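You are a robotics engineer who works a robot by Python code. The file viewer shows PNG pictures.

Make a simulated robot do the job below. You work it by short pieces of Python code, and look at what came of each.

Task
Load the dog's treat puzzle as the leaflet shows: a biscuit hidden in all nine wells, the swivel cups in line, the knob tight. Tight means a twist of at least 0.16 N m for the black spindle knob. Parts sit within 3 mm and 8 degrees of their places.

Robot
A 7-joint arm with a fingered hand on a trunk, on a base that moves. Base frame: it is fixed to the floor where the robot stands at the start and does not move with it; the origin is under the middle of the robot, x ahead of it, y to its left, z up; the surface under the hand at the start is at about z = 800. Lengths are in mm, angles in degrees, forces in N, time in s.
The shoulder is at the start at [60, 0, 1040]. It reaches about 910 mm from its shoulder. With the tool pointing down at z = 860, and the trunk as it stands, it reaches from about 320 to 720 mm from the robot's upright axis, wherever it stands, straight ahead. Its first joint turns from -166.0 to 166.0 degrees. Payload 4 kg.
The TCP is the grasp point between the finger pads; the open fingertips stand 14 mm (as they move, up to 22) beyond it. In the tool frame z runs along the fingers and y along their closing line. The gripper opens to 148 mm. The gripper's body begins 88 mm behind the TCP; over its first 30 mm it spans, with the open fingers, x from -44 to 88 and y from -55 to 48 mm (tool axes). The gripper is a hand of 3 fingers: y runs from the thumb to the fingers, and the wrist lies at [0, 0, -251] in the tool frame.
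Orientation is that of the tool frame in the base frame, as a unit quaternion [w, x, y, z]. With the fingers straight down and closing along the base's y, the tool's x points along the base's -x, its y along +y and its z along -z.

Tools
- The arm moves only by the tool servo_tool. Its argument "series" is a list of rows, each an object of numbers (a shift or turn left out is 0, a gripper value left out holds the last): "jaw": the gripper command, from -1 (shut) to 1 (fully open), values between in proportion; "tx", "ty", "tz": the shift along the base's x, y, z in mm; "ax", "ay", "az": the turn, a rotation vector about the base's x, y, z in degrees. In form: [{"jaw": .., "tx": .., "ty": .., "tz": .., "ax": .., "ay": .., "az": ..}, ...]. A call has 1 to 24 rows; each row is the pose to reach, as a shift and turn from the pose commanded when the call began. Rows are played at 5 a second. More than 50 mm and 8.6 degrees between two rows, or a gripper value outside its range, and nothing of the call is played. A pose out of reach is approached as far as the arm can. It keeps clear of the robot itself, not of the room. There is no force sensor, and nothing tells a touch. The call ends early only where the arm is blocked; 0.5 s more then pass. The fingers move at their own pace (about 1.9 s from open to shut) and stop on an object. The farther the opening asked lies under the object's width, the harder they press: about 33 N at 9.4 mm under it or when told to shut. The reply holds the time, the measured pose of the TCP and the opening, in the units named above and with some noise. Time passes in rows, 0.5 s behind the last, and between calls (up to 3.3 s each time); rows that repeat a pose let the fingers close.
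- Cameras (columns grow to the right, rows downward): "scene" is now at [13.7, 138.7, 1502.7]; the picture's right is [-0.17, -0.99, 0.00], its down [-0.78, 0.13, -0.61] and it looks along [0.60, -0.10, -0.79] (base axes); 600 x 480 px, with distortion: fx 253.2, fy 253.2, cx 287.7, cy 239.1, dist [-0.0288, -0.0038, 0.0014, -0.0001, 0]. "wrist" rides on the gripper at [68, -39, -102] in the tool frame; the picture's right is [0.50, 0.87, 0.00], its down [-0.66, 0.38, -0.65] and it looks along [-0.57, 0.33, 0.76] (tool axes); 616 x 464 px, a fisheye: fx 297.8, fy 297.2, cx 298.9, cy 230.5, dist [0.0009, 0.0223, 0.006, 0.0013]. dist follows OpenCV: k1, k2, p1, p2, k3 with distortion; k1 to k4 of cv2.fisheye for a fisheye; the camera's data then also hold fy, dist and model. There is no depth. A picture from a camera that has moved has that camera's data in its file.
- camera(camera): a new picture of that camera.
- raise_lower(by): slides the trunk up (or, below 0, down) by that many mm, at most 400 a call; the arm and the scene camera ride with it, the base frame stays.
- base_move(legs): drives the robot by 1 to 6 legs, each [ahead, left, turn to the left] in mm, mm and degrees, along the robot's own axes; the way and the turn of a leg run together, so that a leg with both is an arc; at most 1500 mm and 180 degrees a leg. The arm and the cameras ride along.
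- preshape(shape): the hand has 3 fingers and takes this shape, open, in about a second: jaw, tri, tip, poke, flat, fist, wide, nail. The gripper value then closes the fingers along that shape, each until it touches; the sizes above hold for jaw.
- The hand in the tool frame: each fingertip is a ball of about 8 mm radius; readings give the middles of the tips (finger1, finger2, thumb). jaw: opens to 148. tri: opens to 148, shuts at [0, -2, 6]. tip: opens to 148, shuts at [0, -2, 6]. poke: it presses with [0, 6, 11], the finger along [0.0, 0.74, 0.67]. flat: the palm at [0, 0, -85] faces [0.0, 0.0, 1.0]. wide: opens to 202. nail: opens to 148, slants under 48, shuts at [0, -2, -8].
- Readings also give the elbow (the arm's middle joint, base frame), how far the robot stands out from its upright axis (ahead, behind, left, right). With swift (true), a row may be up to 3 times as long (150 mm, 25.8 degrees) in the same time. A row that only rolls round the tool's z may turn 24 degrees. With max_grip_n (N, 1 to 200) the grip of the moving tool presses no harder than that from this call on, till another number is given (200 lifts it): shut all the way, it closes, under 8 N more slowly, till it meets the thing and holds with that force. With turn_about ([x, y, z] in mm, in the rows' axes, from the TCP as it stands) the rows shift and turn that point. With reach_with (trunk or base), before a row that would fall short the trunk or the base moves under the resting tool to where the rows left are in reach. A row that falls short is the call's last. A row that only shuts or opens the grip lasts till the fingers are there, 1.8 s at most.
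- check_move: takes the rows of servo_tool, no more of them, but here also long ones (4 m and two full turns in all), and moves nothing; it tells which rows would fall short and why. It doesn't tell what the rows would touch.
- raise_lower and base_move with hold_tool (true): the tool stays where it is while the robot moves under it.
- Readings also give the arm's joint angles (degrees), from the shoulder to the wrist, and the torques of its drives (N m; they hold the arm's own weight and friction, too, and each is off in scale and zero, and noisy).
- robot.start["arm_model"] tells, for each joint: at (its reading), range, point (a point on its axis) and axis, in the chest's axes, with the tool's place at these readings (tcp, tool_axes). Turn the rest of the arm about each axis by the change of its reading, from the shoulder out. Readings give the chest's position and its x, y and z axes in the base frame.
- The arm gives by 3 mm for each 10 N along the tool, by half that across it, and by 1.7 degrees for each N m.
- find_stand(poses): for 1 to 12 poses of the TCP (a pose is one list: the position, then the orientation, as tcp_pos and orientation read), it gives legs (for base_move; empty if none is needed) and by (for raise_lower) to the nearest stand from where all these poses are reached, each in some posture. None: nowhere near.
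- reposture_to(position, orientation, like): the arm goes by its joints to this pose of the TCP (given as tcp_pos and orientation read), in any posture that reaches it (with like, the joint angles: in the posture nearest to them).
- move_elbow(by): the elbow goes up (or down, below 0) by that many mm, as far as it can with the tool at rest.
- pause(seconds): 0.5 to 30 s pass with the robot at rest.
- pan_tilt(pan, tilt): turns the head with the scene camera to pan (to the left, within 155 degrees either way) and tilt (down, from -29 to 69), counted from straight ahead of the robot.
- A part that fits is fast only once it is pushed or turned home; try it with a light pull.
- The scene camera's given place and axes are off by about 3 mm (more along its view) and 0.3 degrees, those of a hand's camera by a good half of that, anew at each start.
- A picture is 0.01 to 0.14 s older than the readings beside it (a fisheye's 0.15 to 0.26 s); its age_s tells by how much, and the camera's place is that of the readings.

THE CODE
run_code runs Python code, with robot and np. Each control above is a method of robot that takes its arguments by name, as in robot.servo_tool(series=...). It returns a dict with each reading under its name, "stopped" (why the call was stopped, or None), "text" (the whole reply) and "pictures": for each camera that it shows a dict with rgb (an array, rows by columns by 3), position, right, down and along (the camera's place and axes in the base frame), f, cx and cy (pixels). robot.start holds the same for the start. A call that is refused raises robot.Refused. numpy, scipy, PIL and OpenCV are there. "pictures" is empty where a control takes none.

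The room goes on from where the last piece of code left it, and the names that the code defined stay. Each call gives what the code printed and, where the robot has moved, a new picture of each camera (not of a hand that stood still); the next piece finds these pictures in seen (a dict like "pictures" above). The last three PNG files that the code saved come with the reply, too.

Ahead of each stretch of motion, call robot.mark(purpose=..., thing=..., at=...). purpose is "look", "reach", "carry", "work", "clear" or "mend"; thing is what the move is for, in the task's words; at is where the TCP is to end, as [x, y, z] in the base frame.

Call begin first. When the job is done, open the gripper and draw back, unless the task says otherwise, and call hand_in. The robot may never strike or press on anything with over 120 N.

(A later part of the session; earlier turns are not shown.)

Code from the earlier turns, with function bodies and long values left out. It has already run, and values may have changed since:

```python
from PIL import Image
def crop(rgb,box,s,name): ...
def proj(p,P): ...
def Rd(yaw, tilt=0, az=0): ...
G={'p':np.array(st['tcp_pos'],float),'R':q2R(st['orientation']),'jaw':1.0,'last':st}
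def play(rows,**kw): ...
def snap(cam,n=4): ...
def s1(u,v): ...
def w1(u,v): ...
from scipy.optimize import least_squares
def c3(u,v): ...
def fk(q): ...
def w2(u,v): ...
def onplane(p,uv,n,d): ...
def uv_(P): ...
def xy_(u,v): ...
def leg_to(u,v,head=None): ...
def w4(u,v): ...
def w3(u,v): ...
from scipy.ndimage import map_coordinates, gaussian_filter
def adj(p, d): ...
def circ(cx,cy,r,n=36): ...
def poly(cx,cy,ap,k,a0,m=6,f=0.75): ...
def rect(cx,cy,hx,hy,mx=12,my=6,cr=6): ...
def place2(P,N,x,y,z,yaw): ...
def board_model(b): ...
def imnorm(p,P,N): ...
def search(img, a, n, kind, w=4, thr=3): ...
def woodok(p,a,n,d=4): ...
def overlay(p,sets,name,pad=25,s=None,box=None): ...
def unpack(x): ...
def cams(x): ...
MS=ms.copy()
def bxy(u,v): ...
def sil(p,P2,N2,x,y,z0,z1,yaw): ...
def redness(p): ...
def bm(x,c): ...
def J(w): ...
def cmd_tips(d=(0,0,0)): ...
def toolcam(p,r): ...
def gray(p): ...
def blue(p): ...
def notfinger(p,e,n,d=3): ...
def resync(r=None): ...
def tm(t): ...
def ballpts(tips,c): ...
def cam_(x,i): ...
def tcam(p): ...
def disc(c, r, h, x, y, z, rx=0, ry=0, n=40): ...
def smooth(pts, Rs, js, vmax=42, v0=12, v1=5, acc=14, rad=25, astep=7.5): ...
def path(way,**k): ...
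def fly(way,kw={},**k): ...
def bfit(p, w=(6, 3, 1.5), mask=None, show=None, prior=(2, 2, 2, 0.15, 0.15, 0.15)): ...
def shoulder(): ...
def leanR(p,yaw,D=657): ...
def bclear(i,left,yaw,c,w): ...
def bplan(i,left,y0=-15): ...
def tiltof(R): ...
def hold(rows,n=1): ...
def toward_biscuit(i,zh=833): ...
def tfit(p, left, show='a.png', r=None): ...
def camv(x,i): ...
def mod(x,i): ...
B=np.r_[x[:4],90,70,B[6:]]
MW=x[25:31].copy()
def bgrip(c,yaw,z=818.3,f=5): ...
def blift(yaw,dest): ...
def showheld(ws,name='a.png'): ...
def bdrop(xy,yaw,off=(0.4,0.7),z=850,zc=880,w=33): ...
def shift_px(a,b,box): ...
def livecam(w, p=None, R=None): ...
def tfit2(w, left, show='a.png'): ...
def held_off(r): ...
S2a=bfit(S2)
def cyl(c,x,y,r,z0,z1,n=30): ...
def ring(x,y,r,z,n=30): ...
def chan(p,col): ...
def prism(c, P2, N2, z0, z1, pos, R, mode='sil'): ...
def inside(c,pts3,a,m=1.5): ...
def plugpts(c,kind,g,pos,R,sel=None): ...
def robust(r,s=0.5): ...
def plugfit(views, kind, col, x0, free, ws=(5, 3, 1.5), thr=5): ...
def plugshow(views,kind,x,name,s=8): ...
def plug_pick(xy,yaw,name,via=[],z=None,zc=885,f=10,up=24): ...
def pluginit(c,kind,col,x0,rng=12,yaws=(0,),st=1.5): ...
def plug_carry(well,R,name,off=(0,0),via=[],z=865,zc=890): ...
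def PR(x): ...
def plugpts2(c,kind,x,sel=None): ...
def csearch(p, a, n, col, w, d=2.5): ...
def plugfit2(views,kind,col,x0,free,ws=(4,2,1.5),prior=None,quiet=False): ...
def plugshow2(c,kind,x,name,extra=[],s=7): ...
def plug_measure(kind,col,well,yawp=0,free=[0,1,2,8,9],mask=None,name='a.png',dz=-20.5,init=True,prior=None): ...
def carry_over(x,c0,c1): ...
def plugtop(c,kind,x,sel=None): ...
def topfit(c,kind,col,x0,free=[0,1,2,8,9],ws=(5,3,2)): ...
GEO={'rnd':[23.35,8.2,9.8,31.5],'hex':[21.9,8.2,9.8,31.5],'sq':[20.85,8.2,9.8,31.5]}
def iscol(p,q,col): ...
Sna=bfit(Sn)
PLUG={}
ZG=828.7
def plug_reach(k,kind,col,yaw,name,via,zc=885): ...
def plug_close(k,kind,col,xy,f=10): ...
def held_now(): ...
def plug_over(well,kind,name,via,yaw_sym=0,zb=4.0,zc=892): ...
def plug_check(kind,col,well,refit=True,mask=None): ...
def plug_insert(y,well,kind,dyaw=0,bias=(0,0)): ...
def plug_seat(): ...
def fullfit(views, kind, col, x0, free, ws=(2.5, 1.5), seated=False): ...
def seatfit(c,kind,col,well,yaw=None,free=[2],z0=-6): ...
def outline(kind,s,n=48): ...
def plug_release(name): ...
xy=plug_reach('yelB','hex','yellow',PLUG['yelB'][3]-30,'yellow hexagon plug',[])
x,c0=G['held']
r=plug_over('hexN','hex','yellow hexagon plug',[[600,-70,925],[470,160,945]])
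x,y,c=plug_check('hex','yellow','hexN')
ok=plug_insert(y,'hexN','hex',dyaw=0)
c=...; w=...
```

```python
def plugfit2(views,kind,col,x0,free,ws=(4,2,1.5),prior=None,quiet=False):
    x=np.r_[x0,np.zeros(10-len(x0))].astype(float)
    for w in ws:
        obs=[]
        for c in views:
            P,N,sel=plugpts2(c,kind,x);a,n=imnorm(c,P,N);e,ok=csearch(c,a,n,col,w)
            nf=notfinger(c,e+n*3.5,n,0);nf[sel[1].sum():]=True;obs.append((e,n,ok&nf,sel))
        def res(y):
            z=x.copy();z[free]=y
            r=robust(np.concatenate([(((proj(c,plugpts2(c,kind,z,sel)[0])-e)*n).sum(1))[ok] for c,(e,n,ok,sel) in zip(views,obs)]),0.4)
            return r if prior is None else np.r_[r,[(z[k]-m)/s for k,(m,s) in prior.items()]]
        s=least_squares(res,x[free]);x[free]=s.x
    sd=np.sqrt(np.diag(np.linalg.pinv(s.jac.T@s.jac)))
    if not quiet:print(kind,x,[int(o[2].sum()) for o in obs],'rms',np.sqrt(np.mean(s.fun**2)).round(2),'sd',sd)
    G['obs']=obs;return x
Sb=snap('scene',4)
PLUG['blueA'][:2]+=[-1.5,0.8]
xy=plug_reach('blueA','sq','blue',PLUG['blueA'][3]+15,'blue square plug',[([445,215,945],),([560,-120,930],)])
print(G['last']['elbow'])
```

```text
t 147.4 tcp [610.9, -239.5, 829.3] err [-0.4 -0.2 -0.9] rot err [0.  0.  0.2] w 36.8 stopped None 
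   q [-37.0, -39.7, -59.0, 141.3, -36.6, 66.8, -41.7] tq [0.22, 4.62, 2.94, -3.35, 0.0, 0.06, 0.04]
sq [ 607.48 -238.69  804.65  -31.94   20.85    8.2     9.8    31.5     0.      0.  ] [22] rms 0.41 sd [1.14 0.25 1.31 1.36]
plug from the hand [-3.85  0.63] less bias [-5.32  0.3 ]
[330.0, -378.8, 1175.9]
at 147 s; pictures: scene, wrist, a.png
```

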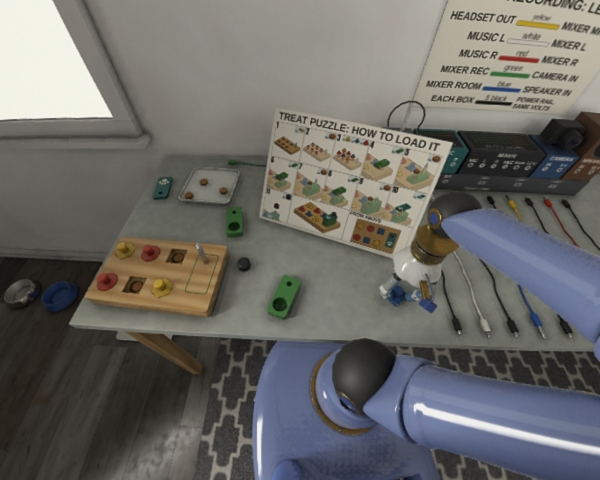

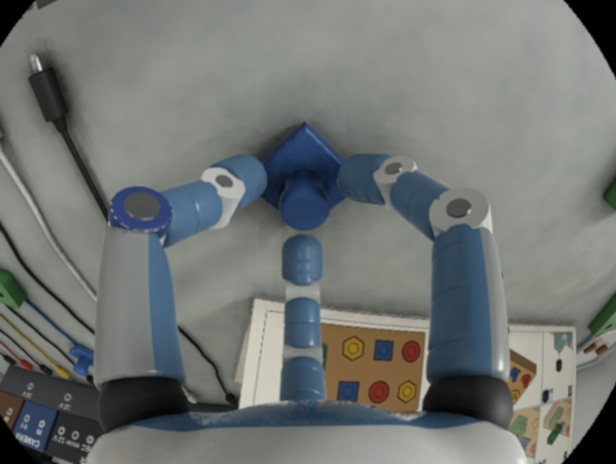

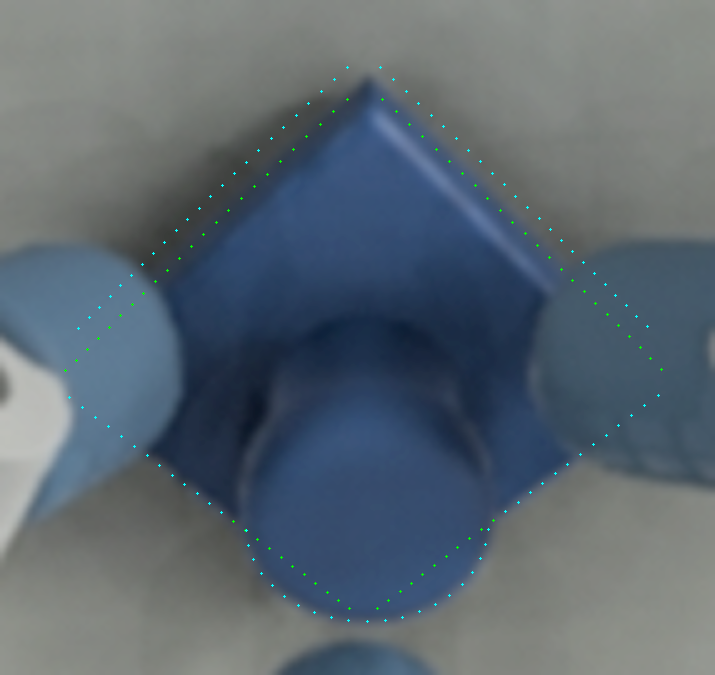

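```python
w=snap('wrist',4);c=livecam(w)
for q in((305,127),(290,141),(320,139),(303,150),(303,215),(275,198),(335,198),(250,170),(355,175),(302,250)):print(q,w['rgb'][q[1],q[0]])
_iscol2=iscol
def iscol(p,q,col):
    if col!='blue':return _iscol2(p,q,col)
    c=np.stack([map_coordinates(p['rgb'][...,k].astype(float),[q[:,1],q[:,0]],order=1) for k in range(3)],1)+1
    return (c[:,2]>1.3*c[:,1])&(c[:,2]>1.4*c[:,0])
x=plugfit2([c],'sq','blue',np.r_[611.5,-239,800.7,-32.3,GEO['sq']],[0,1,2,3]);plugshow2(c,'sq',x,'a.png',s=6);PLUG['blueA']=x
print(x[:2]-G['p'][:2])
```

```text
(305, 127) [ 50  74 114]
(290, 141) [38 61 98]
(320, 139) [ 52  74 110]
(303, 150) [ 41  64 103]
(303, 215) [42 62 96]
(275, 198) [24 34 54]
(335, 198) [32 53 86]
(250, 170) [ 78 108 136]
(355, 175) [53 74 91]
(302, 250) [ 68  95 118]
sq [ 611.81 -237.3   799.43  -32.78   20.85    8.2     9.8    31.5     0.      0.  ] [67] rms 1.02 sd [0.12 0.07 0.19 0.3 ]
[0.48 2.02]
at 147 s; pictures: a.png
```

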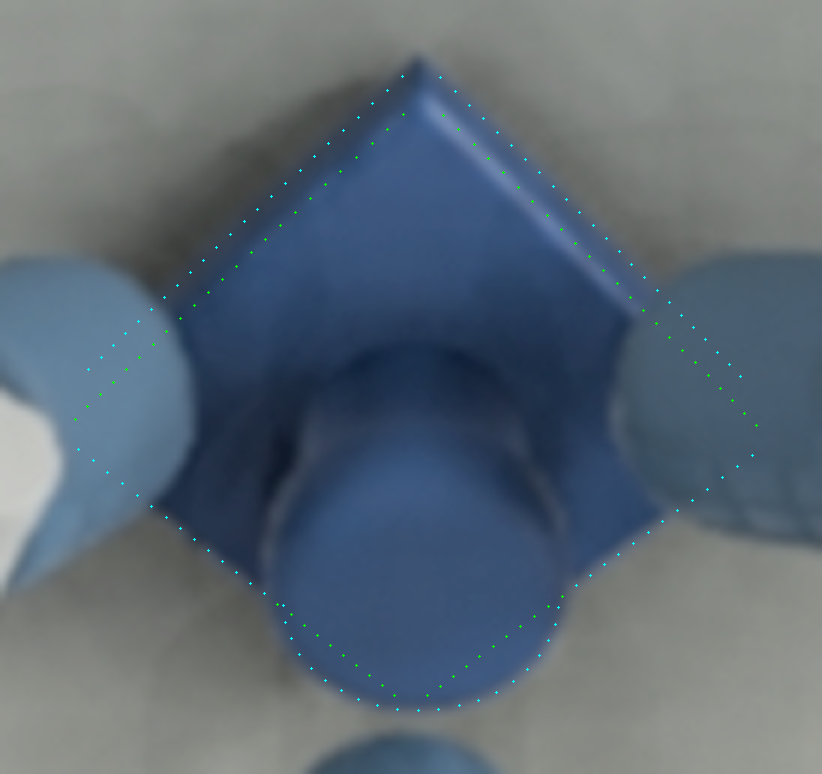

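```python
x=plug_close('blueA','sq','blue',np.array([610.6,-237.5]))
x,c0=G['held'];xs=plugfit2([c0],'sq','blue',x,[0,1,2,3,4,8,9],ws=(1.5,1.5),prior={2:(G['p'][2]-22.8,.2),8:(0,1),9:(0,1)});print(xs[:3]-G['p']);plugshow2(c0,'sq',xs,'a.png',s=6)
```

```text
t 149.1 tcp [610.4, -238.3, 828.6] err [-0.2 -0.8 -0.1] rot err [-0.  -0.1 -0. ] w 17.1 stopped None 
   q [-37.1, -39.6, -58.8, 141.6, -36.6, 66.4, -41.4] tq [-0.06, 4.67, 3.0, -3.32, 0.1, 0.09, 0.02]
[[13.7, 7.5, 5.1], [-12.2, 6.2, 5.6], [-0.5, -14.3, 5.3]]
sq [ 610.99 -235.84  806.06  -36.67   20.85    8.2     9.8    31.5     0.36    1.89] [51] rms 0.77 sd [0.11 0.1  0.21 0.33 0.26 0.43]
in hand [  0.39   1.66 -22.64]
sq [ 611.05 -235.86  806.01  -36.73   20.85    8.2     9.8    31.5     0.3     1.69] [52] rms 0.79 sd [0.16 0.09 0.2  0.32 0.08 0.26 0.36]
[  0.45   1.64 -22.69]
at 149 s; pictures: scene, wrist, b.png, a.png
```

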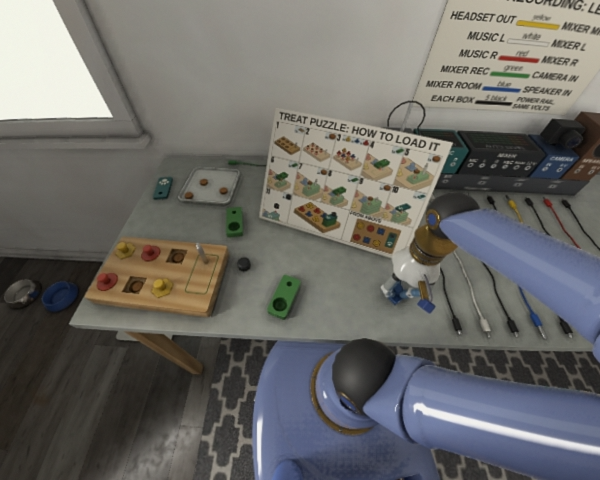

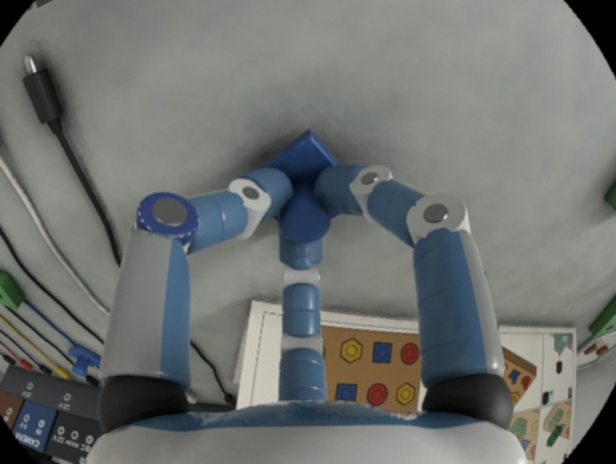

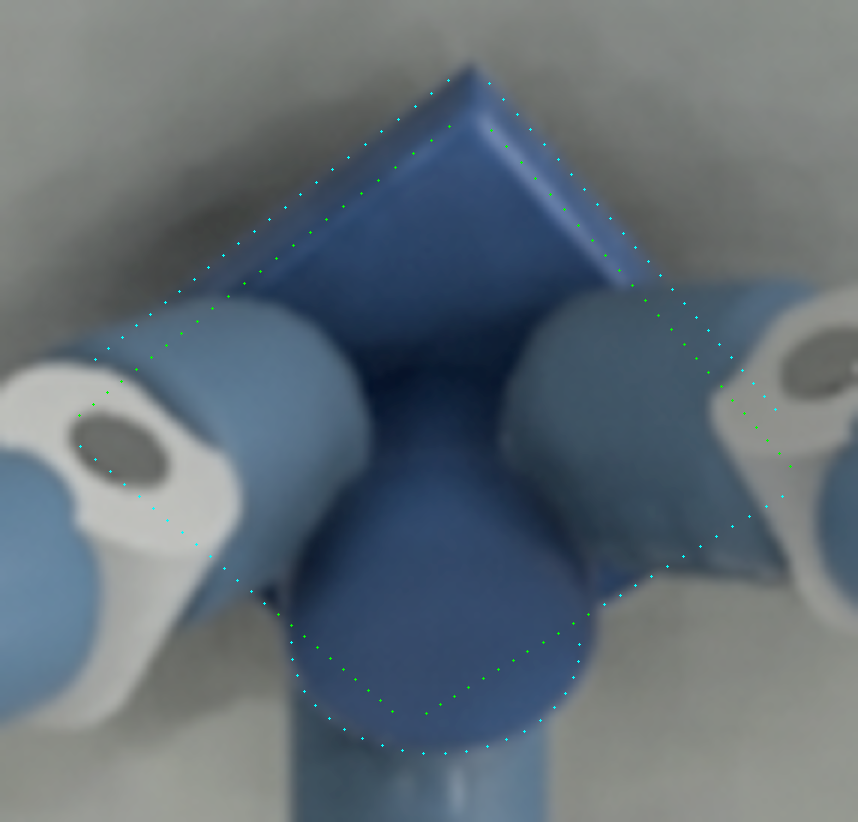

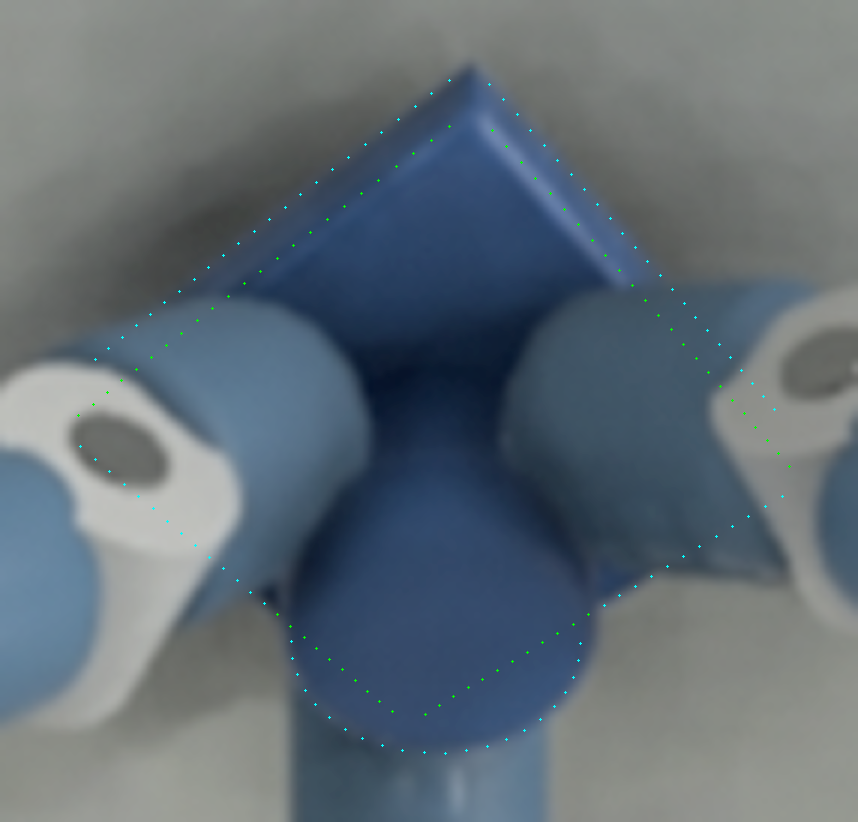

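```python
G['held']=(xs,c0)
r=plug_over('sqN','sq','blue square plug',[[585,-150,925],[460,150,950],[420,270,925]]);print(r['elbow'])
x,y,c=plug_check('sq','blue','sqN');print((x[3]-B[3]),(y[3]-B[3]))
Image.fromarray(overlay(c,[(board_model(B)[0],(0,255,255))],None,box=(0,0,616,380),s=2)).save('b.png')
```

```text
yaw -17.346212233367794 -> 33.04733174512799
t 153.8 tcp [408.8, 346.5, 860.5] err [-1.1 -0.4  0.2] rot err [0.1 0.  0.1] w 17.7 stopped None 
   q [-60.4, 32.4, -4.2, 75.5, 2.5, 72.0, -37.4] tq [-0.09, -18.27, -1.0, -4.23, 0.04, -0.02, -0.04]
[386.8, 26.3, 1168.9]
board fit n 121 med 0.19 shift [ 0.76 -0.25 -0.95] turn [0.02 0.03 0.08]
carried over [-0.   -0.21  2.82] yaw 0.2 tilt [-1.09  1.41] hand off commanded [ 0.18 -0.39 -0.36]
refit        [-23.47 -49.5   68.73] yaw -8.66 tilt [0.12 0.7 ] 18
0.2049934751518414 81.34016701197905
at 154 s; pictures: scene, wrist, a.png, b.png
```

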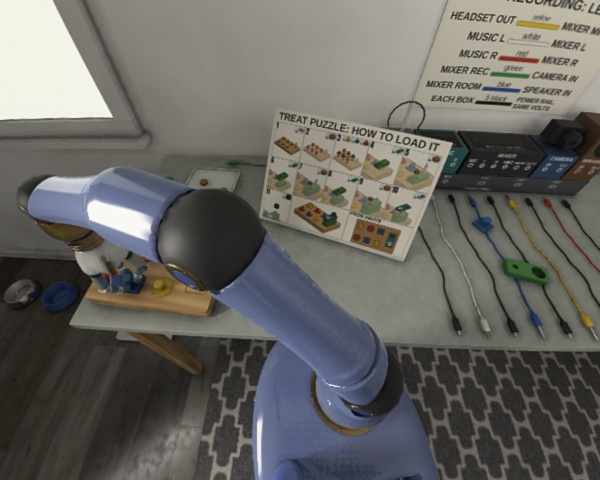

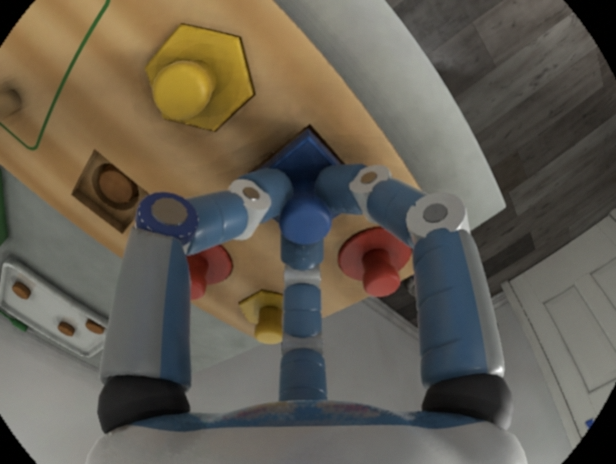

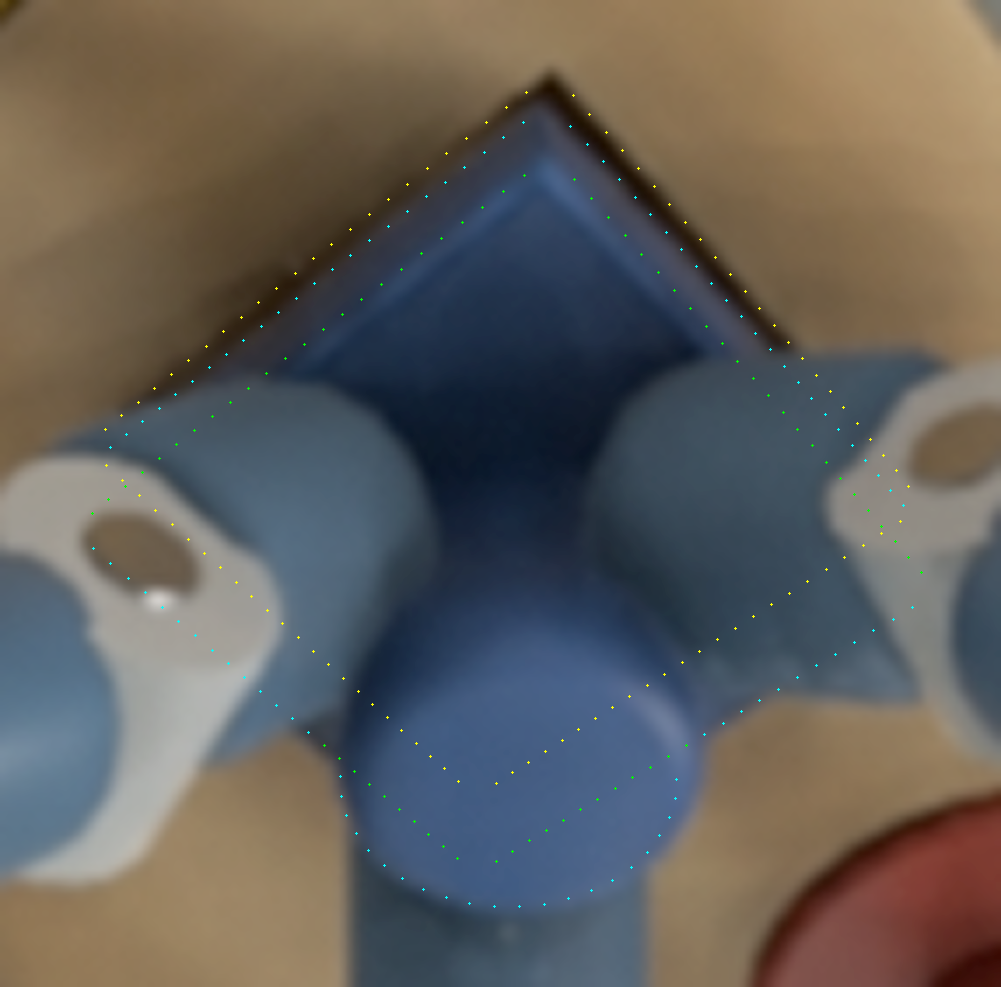

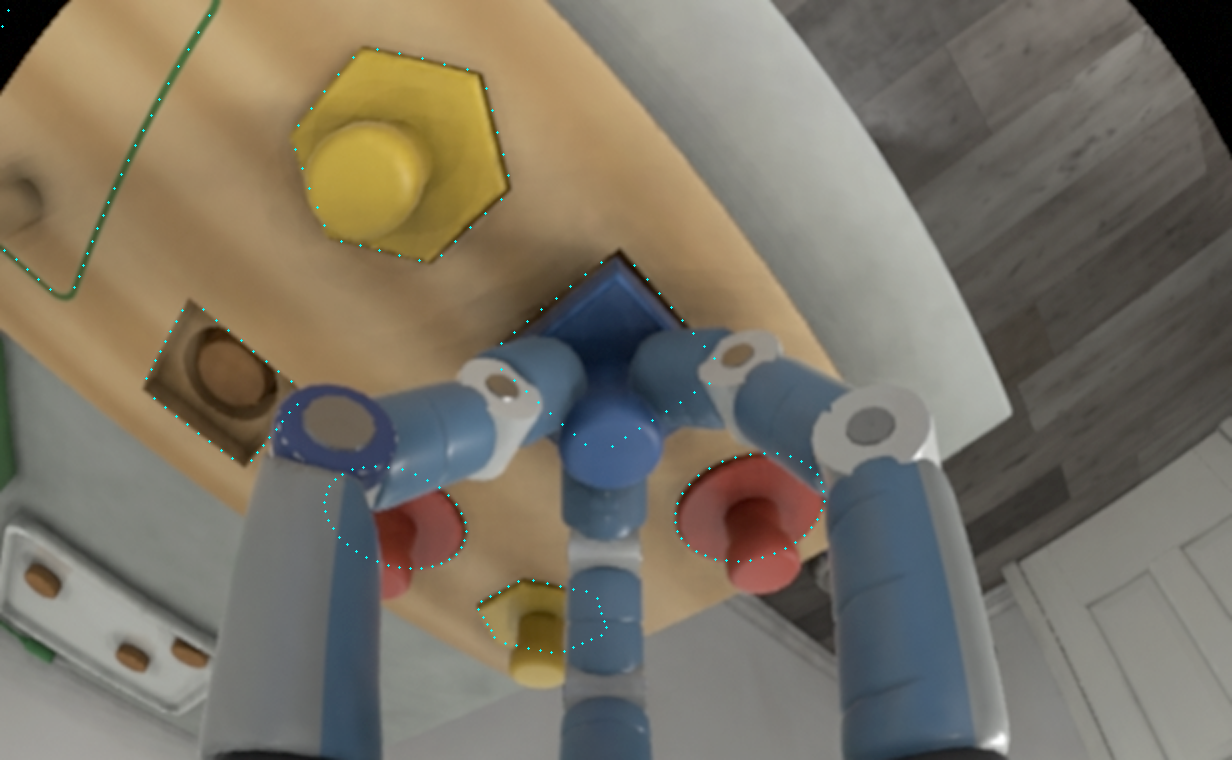

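```python
y=x.copy();y[2]+=0.4
ok=plug_insert(y,'sqN','sq',dyaw=-0.2)
if ok:
    w=plug_release('blue square plug');c=bfit(w,w=(10,6,3,1.5),prior=(4,4,4,.15,.15,.15));x1=seatfit(c,'sq','blue','sqN')
```

```text
t 154.9 tcp [409.3, 346.5, 854.4] err [-0.6 -0.6  0.8] rot err [0.1 0.1 0.3] w 17.7 stopped None 
   q [-60.3, 32.7, -4.1, 76.1, 2.5, 71.2, -37.4] tq [0.9, -18.29, -1.25, -4.09, -0.25, -0.11, -0.03]
board fit n 114 med 0.2 shift [ 1.65 -1.04  2.09] turn [-0.04 -0.01  0.06]
held up by 1.3 [ 0.5 -0.9  2. ] [[13.7, 7.5, 5.1], [-12.2, 6.2, 5.6], [0.0, -13.8, 3.8]]
t 155.6 tcp [408.4, 346.4, 850.2] err [-1.5 -0.7  3.2] rot err [0.3 0.3 0.3] w 18.0 stopped None 
   q [-60.2, 32.8, -4.0, 76.9, 2.5, 70.2, -37.5] tq [1.32, -15.02, -1.56, -2.91, -0.42, -0.31, -0.07]
seated at 850.2
t 157.8 tcp [408.6, 346.1, 894.9] err [-1.3 -1.   0.9] rot err [ 0.   0.3 -0.2] w 34.4 stopped None 
   q [-60.1, 31.4, -3.8, 71.1, 2.1, 77.4, -36.6] tq [0.01, -16.99, -0.56, -4.44, 0.04, 0.17, 0.03]
board fit n 119 med 0.18 shift [ 1.11 -1.13 -5.01] turn [-0.   -0.02  0.07]
sqN [0. 0.] bottom -6.91 [0. 0.] 31 0.98
at 158 s; pictures: scene, wrist, c.png
```

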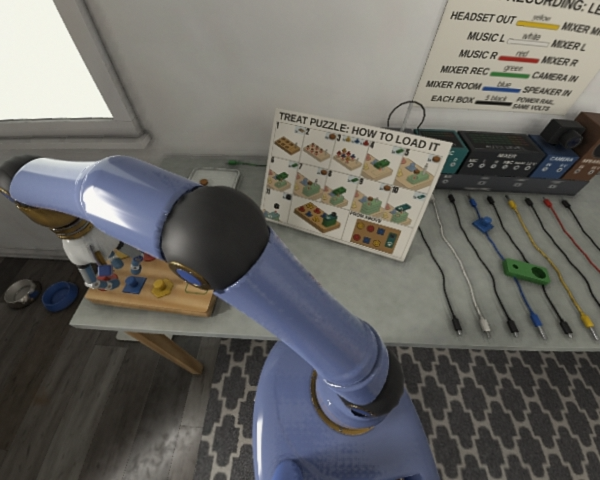

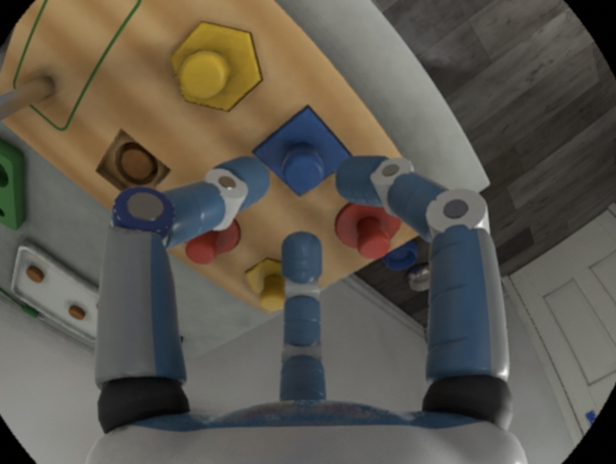

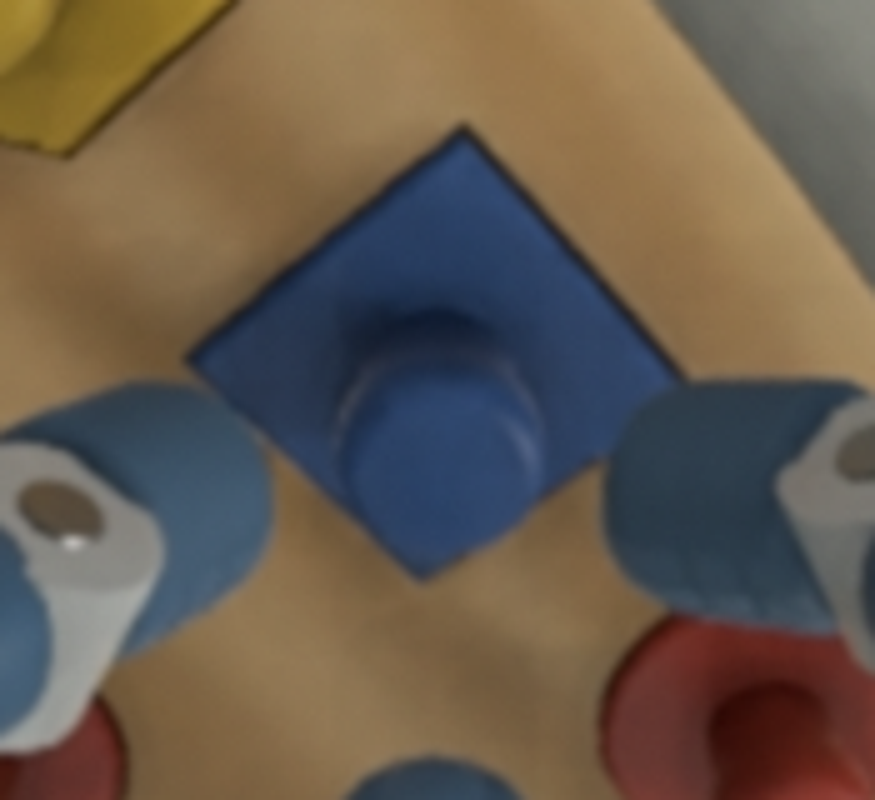

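```python
Sc=snap('scene',4);Sca=adj(Sc,MS)
x=pluginit(Sca,'sq','blue',PLUG['blueB'],8,(-6,0,6));x=plugfit([Sca,Sna,S2a],'sq','blue',x,[0,1,2,3],ws=(2.5,1.5,1.5));PLUG['blueB']=x
crop(Sc['rgb'],(450,190,590,310),8,'b.png')
e=np.r_[x[:2],875];yaw=x[3]+15;R=leanR(e,yaw,654);print(tiltof(R))
robot.mark(purpose='reach',thing='blue square plug',at=[*x[:2],ZG])
way=[([425,285,945],),([480,130,955],Rd(10)),([600,-210,950],Rd(-10)),([730,-400,930],Rd(yaw)),(e+[-15,5,18],leanR(e+[-15,5,18],yaw,652)),(e,R,J(37))]
r=play(hold(path(way,rad=50,v1=2,acc=12),1));print(r['elbow'])
w=snap('wrist',4);c=livecam(w)
x=pluginit(c,'sq','blue',np.r_[x[:2],801,x[3],GEO['sq']],7,(-6,-3,0,3,6),st=1);x=plugfit2([c],'sq','blue',x,[0,1,2,3]);xx=plugfit2([c],'sq','blue',x,[0,1,2,3,8,9]);plugshow2(c,'sq',xx,'a.png',s=8)
```

```text
sq [ 926.43 -465.36  804.77  -43.29   20.85    8.2     9.8    31.5 ] [np.int64(90), np.int64(78), np.int64(88)] rms 0.54
0.0
t 164.8 tcp [926.4, -466.7, 875.5] err [-0.  -1.3  0.5] rot err [0. 0. 0.] w 36.3 stopped None 
   q [-104.6, -62.6, -111.3, 37.5, -57.0, 99.8, -72.4] tq [0.49, 20.98, 3.43, -2.33, -0.08, 0.03, 0.03]
[625.2, -374.7, 1046.4]
sq [ 929.4  -466.06  796.45  -41.71   20.85    8.2     9.8    31.5     0.      0.  ] [74] rms 0.77 sd [0.14 0.05 0.3  0.19]
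sq [ 929.31 -466.08  796.46  -41.95   20.85    8.2     9.8    31.5    -0.62    1.66] [78] rms 0.74 sd [0.14 0.06 0.3  0.23 0.34 0.4 ]
at 165 s; pictures: scene, wrist, b.png, a.png
```

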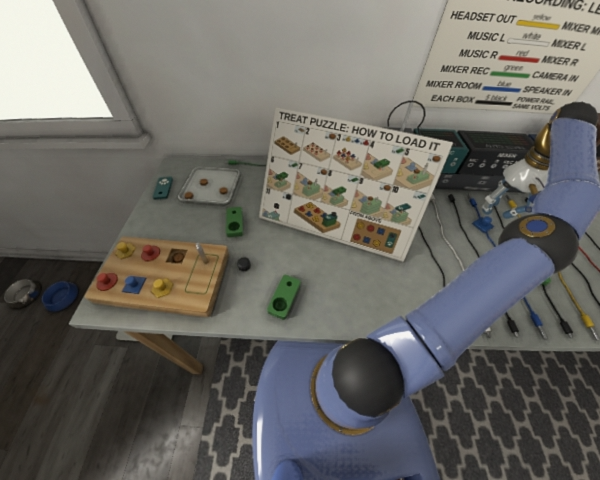

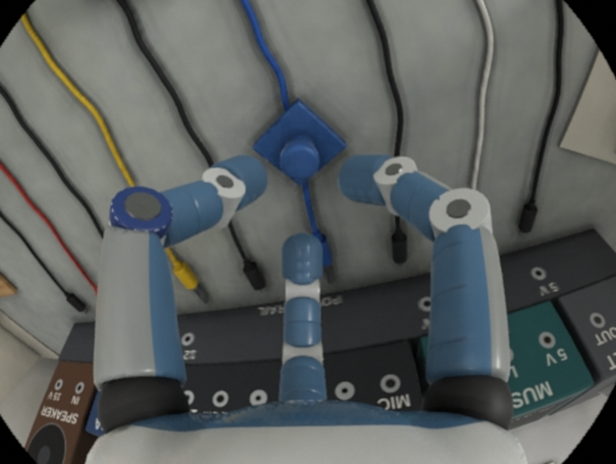

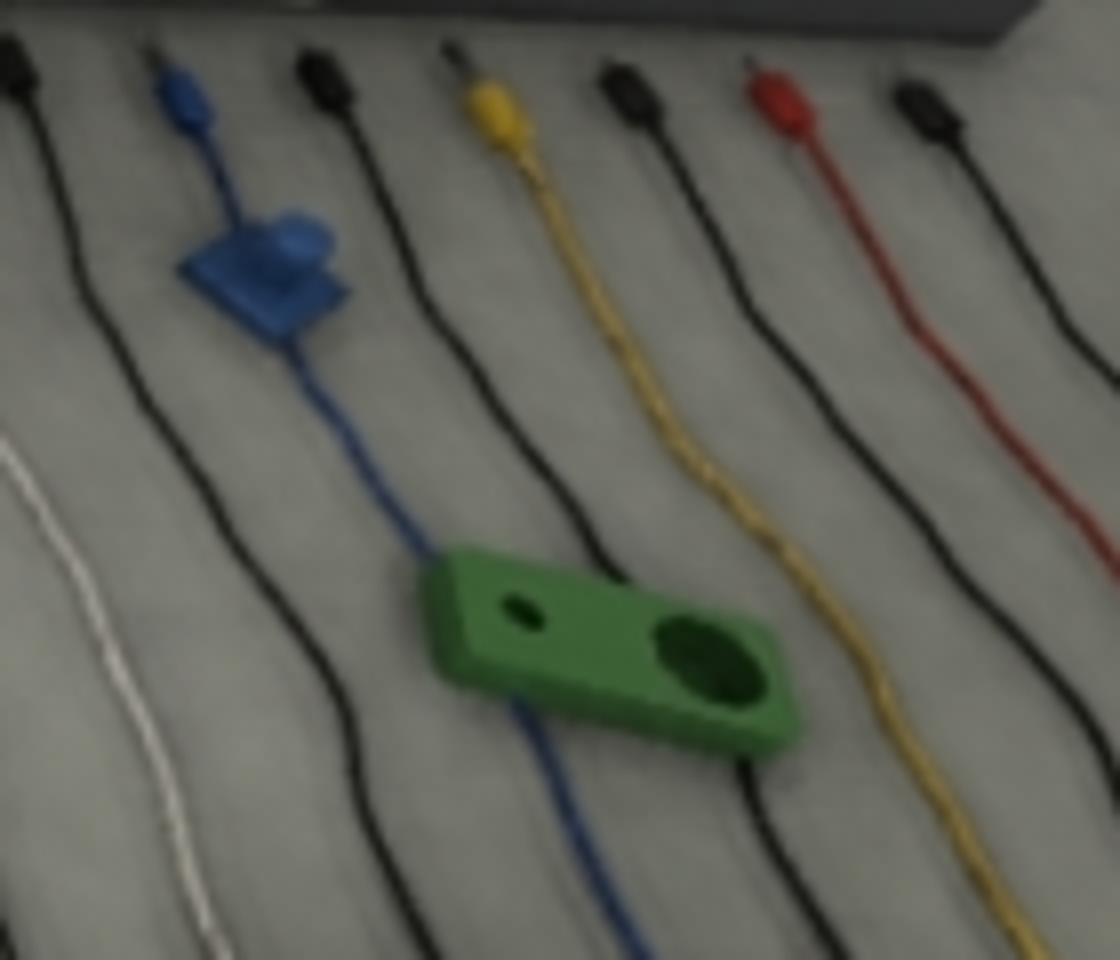

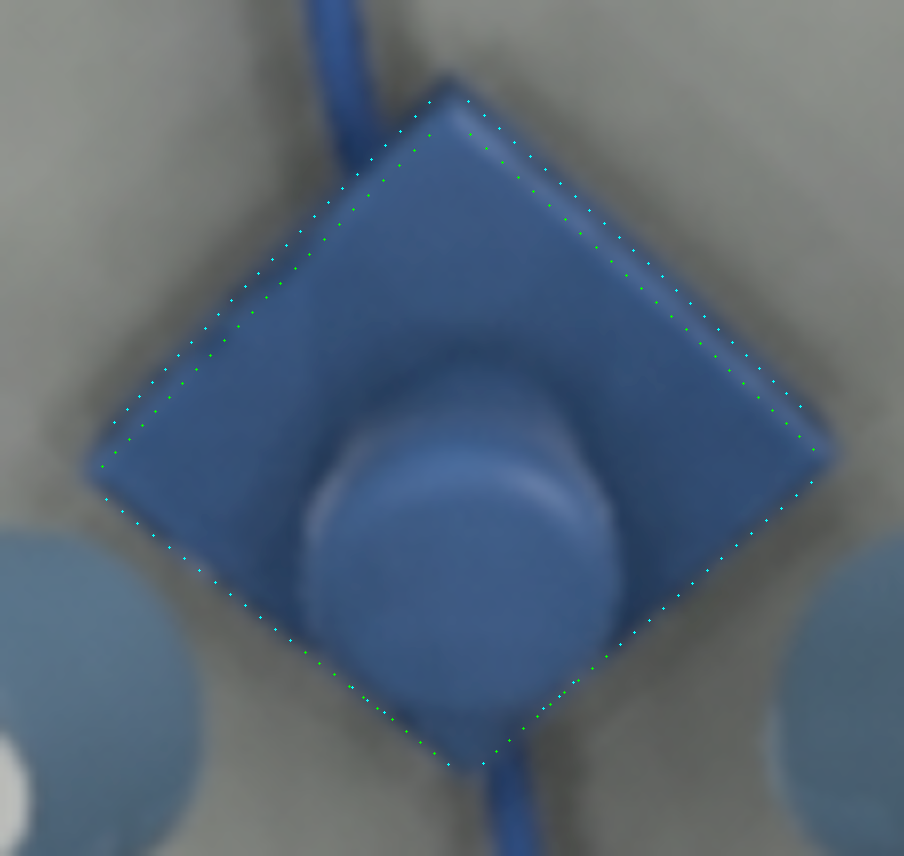

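```python
e=np.r_[926.5,-466.0,831.5];R=Rd(-41.8+15)
r=play(hold(path([(e,R,J(37))],v1=2,acc=12),1));print(r['elbow'])
w=snap('wrist',4);c=livecam(w)
x=np.r_[927.7,-466.1,800.8,-41.8,20.45,8.2,9.8,31.5];x=plugfit2([c],'sq','blue',x,[0,1,2,3]);PLUG['blueB']=x;plugshow2(c,'sq',x,'a.png',s=6)
```

```text
t 166.3 tcp [926.9, -467.4, 832.2] err [ 0.4 -1.4  0.7] rot err [ 0.1 -0.2 -0.2] w 36.3 stopped None 
   q [-100.2, -64.4, -110.9, 47.1, -57.4, 93.1, -69.9] tq [-0.15, 20.55, 4.51, -2.47, 0.04, 0.05, -0.04]
[611.0, -396.6, 1037.3]
sq [ 925.06 -464.23  802.39  -41.34   20.45    8.2     9.8    31.5     0.      0.  ] [65] rms 0.78 sd [0.1  0.05 0.17 0.24]
at 166 s; pictures: scene, wrist, a.png
```

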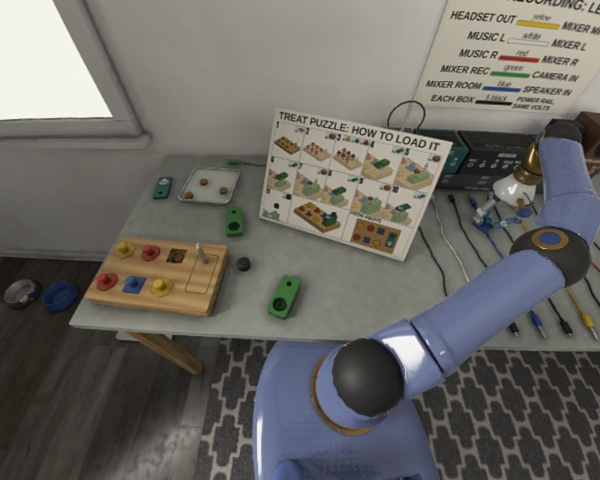

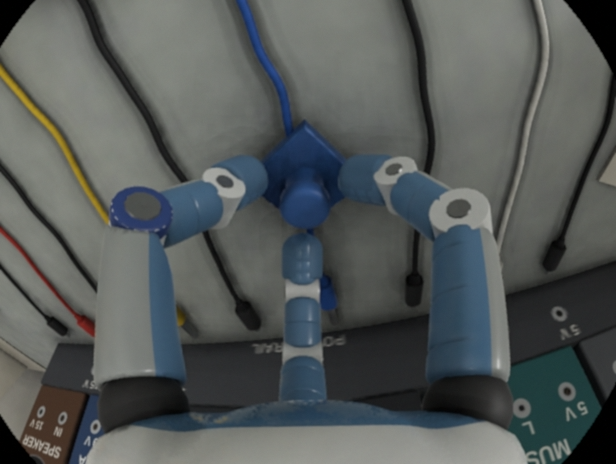

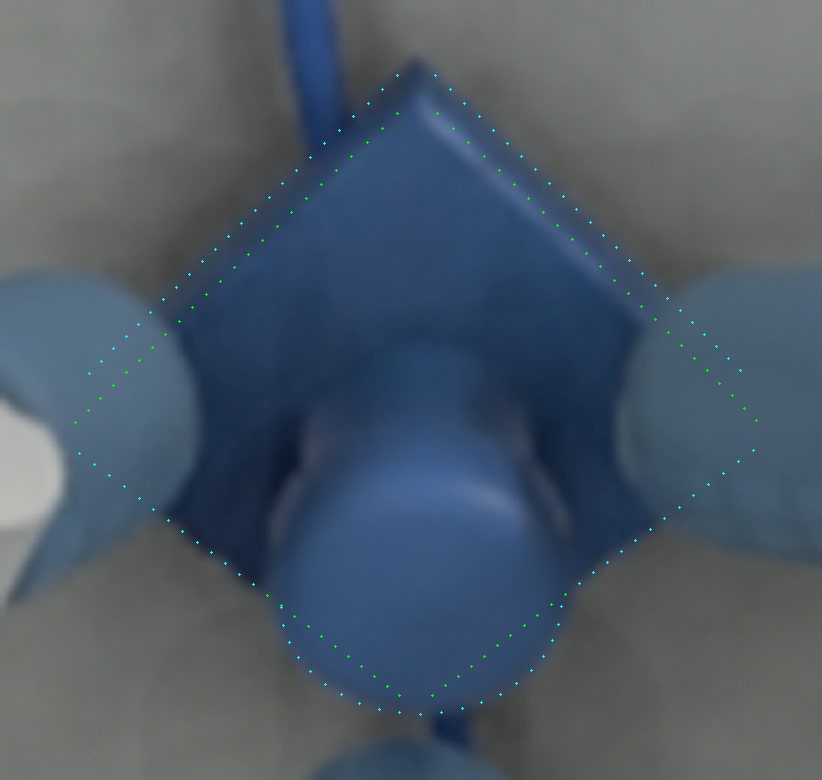

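```python
ZG=830;GEO['sq'][0]=20.6
x=plug_close('blueB','sq','blue',np.array([924.2,-464.8]))
x,c0=G['held'];xs=plugfit2([c0],'sq','blue',x,[0,1,2,3,8,9],ws=(1.5,1.5),prior={2:(G['p'][2]-22.7,.3),8:(0,1),9:(0,1)});print(xs[:3]-G['p']);G['held']=(xs,c0)
```

```text
t 167.9 tcp [924.5, -465.7, 830.2] err [ 0.3 -0.9  0.2] rot err [ 0.1 -0.2 -0.2] w 18.7 stopped None 
   q [-99.3, -64.1, -110.7, 48.9, -57.3, 92.5, -69.1] tq [-0.17, 20.53, 4.39, -2.53, 0.1, 0.04, 0.02]
[[12.9, 7.4, 5.0], [-12.5, 7.6, 5.7], [0.0, -14.9, 5.1]]
sq [ 924.33 -464.35  808.28  -41.72   20.6     8.2     9.8    31.5    -0.3     0.18] [49] rms 0.73 sd [0.11 0.08 0.21 0.31 0.25 0.4 ]
in hand [  0.13   0.45 -21.72]
sq [ 924.48 -464.32  807.92  -41.7    20.6     8.2     9.8    31.5    -0.44    0.35] [50] rms 0.81 sd [0.1  0.08 0.17 0.31 0.27 0.37]
[  0.28   0.48 -22.08]
at 168 s; pictures: scene, wrist, b.png
```

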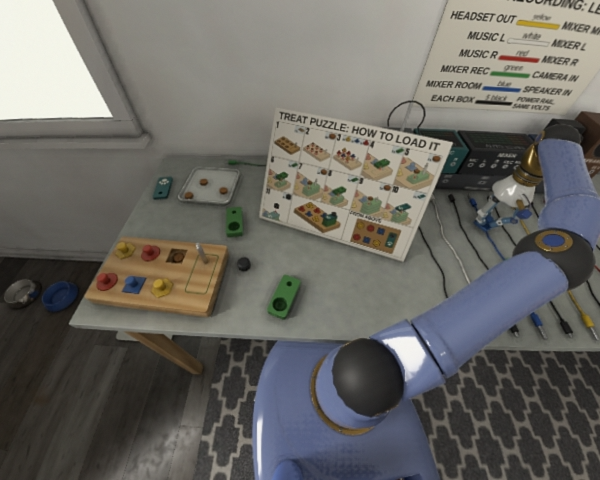

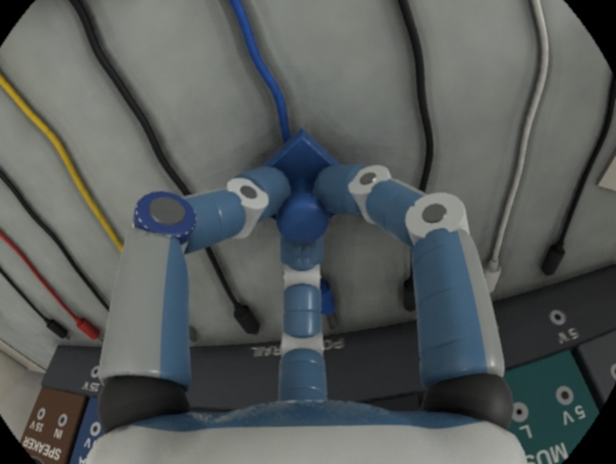

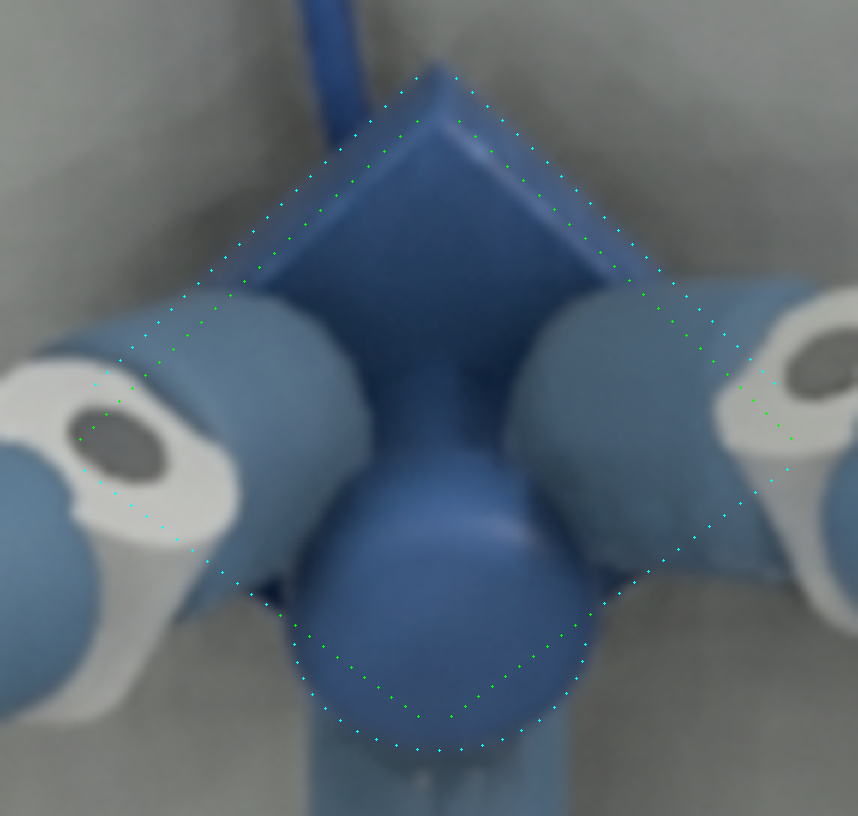

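```python
ZG=828.7
r=plug_over('sqF','sq','blue square plug',[[730,-400,925],[600,-210,955],[500,150,962],[503,285,958]],yaw_sym=-90);print(r['elbow'])
x,y,c=plug_check('sq','blue','sqF',refit=False);print((x[3]-B[3]))
Image.fromarray(overlay(c,[(board_model(B)[0],(0,255,255))],None,box=(0,0,616,380),s=2)).save('b.png')
```

```text
yaw -26.799999999999997 -> -61.44065486575539
t 175.3 tcp [512.6, 299.8, 860.4] err [ 0.2 -1.5  0.7] rot err [ 0.1 -0.3 -0.2] w 17.5 stopped None 
   q [-50.5, 27.1, -6.7, 84.4, 3.1, 68.5, 44.7] tq [0.03, -17.12, -0.72, -4.19, 0.11, -0.02, -0.03]
[421.2, -0.2, 1186.4]
board fit n 88 med 0.14 shift [-1.23  3.23 -0.24] turn [-0.07  0.06 -0.01]
carried over [-0.3   1.9   2.33] yaw -0.14 tilt [-0.16  0.32] hand off commanded [-0.99  2.07 -1.13]
-90.14125728389757
at 175 s; pictures: scene, wrist, a.png, b.png
```

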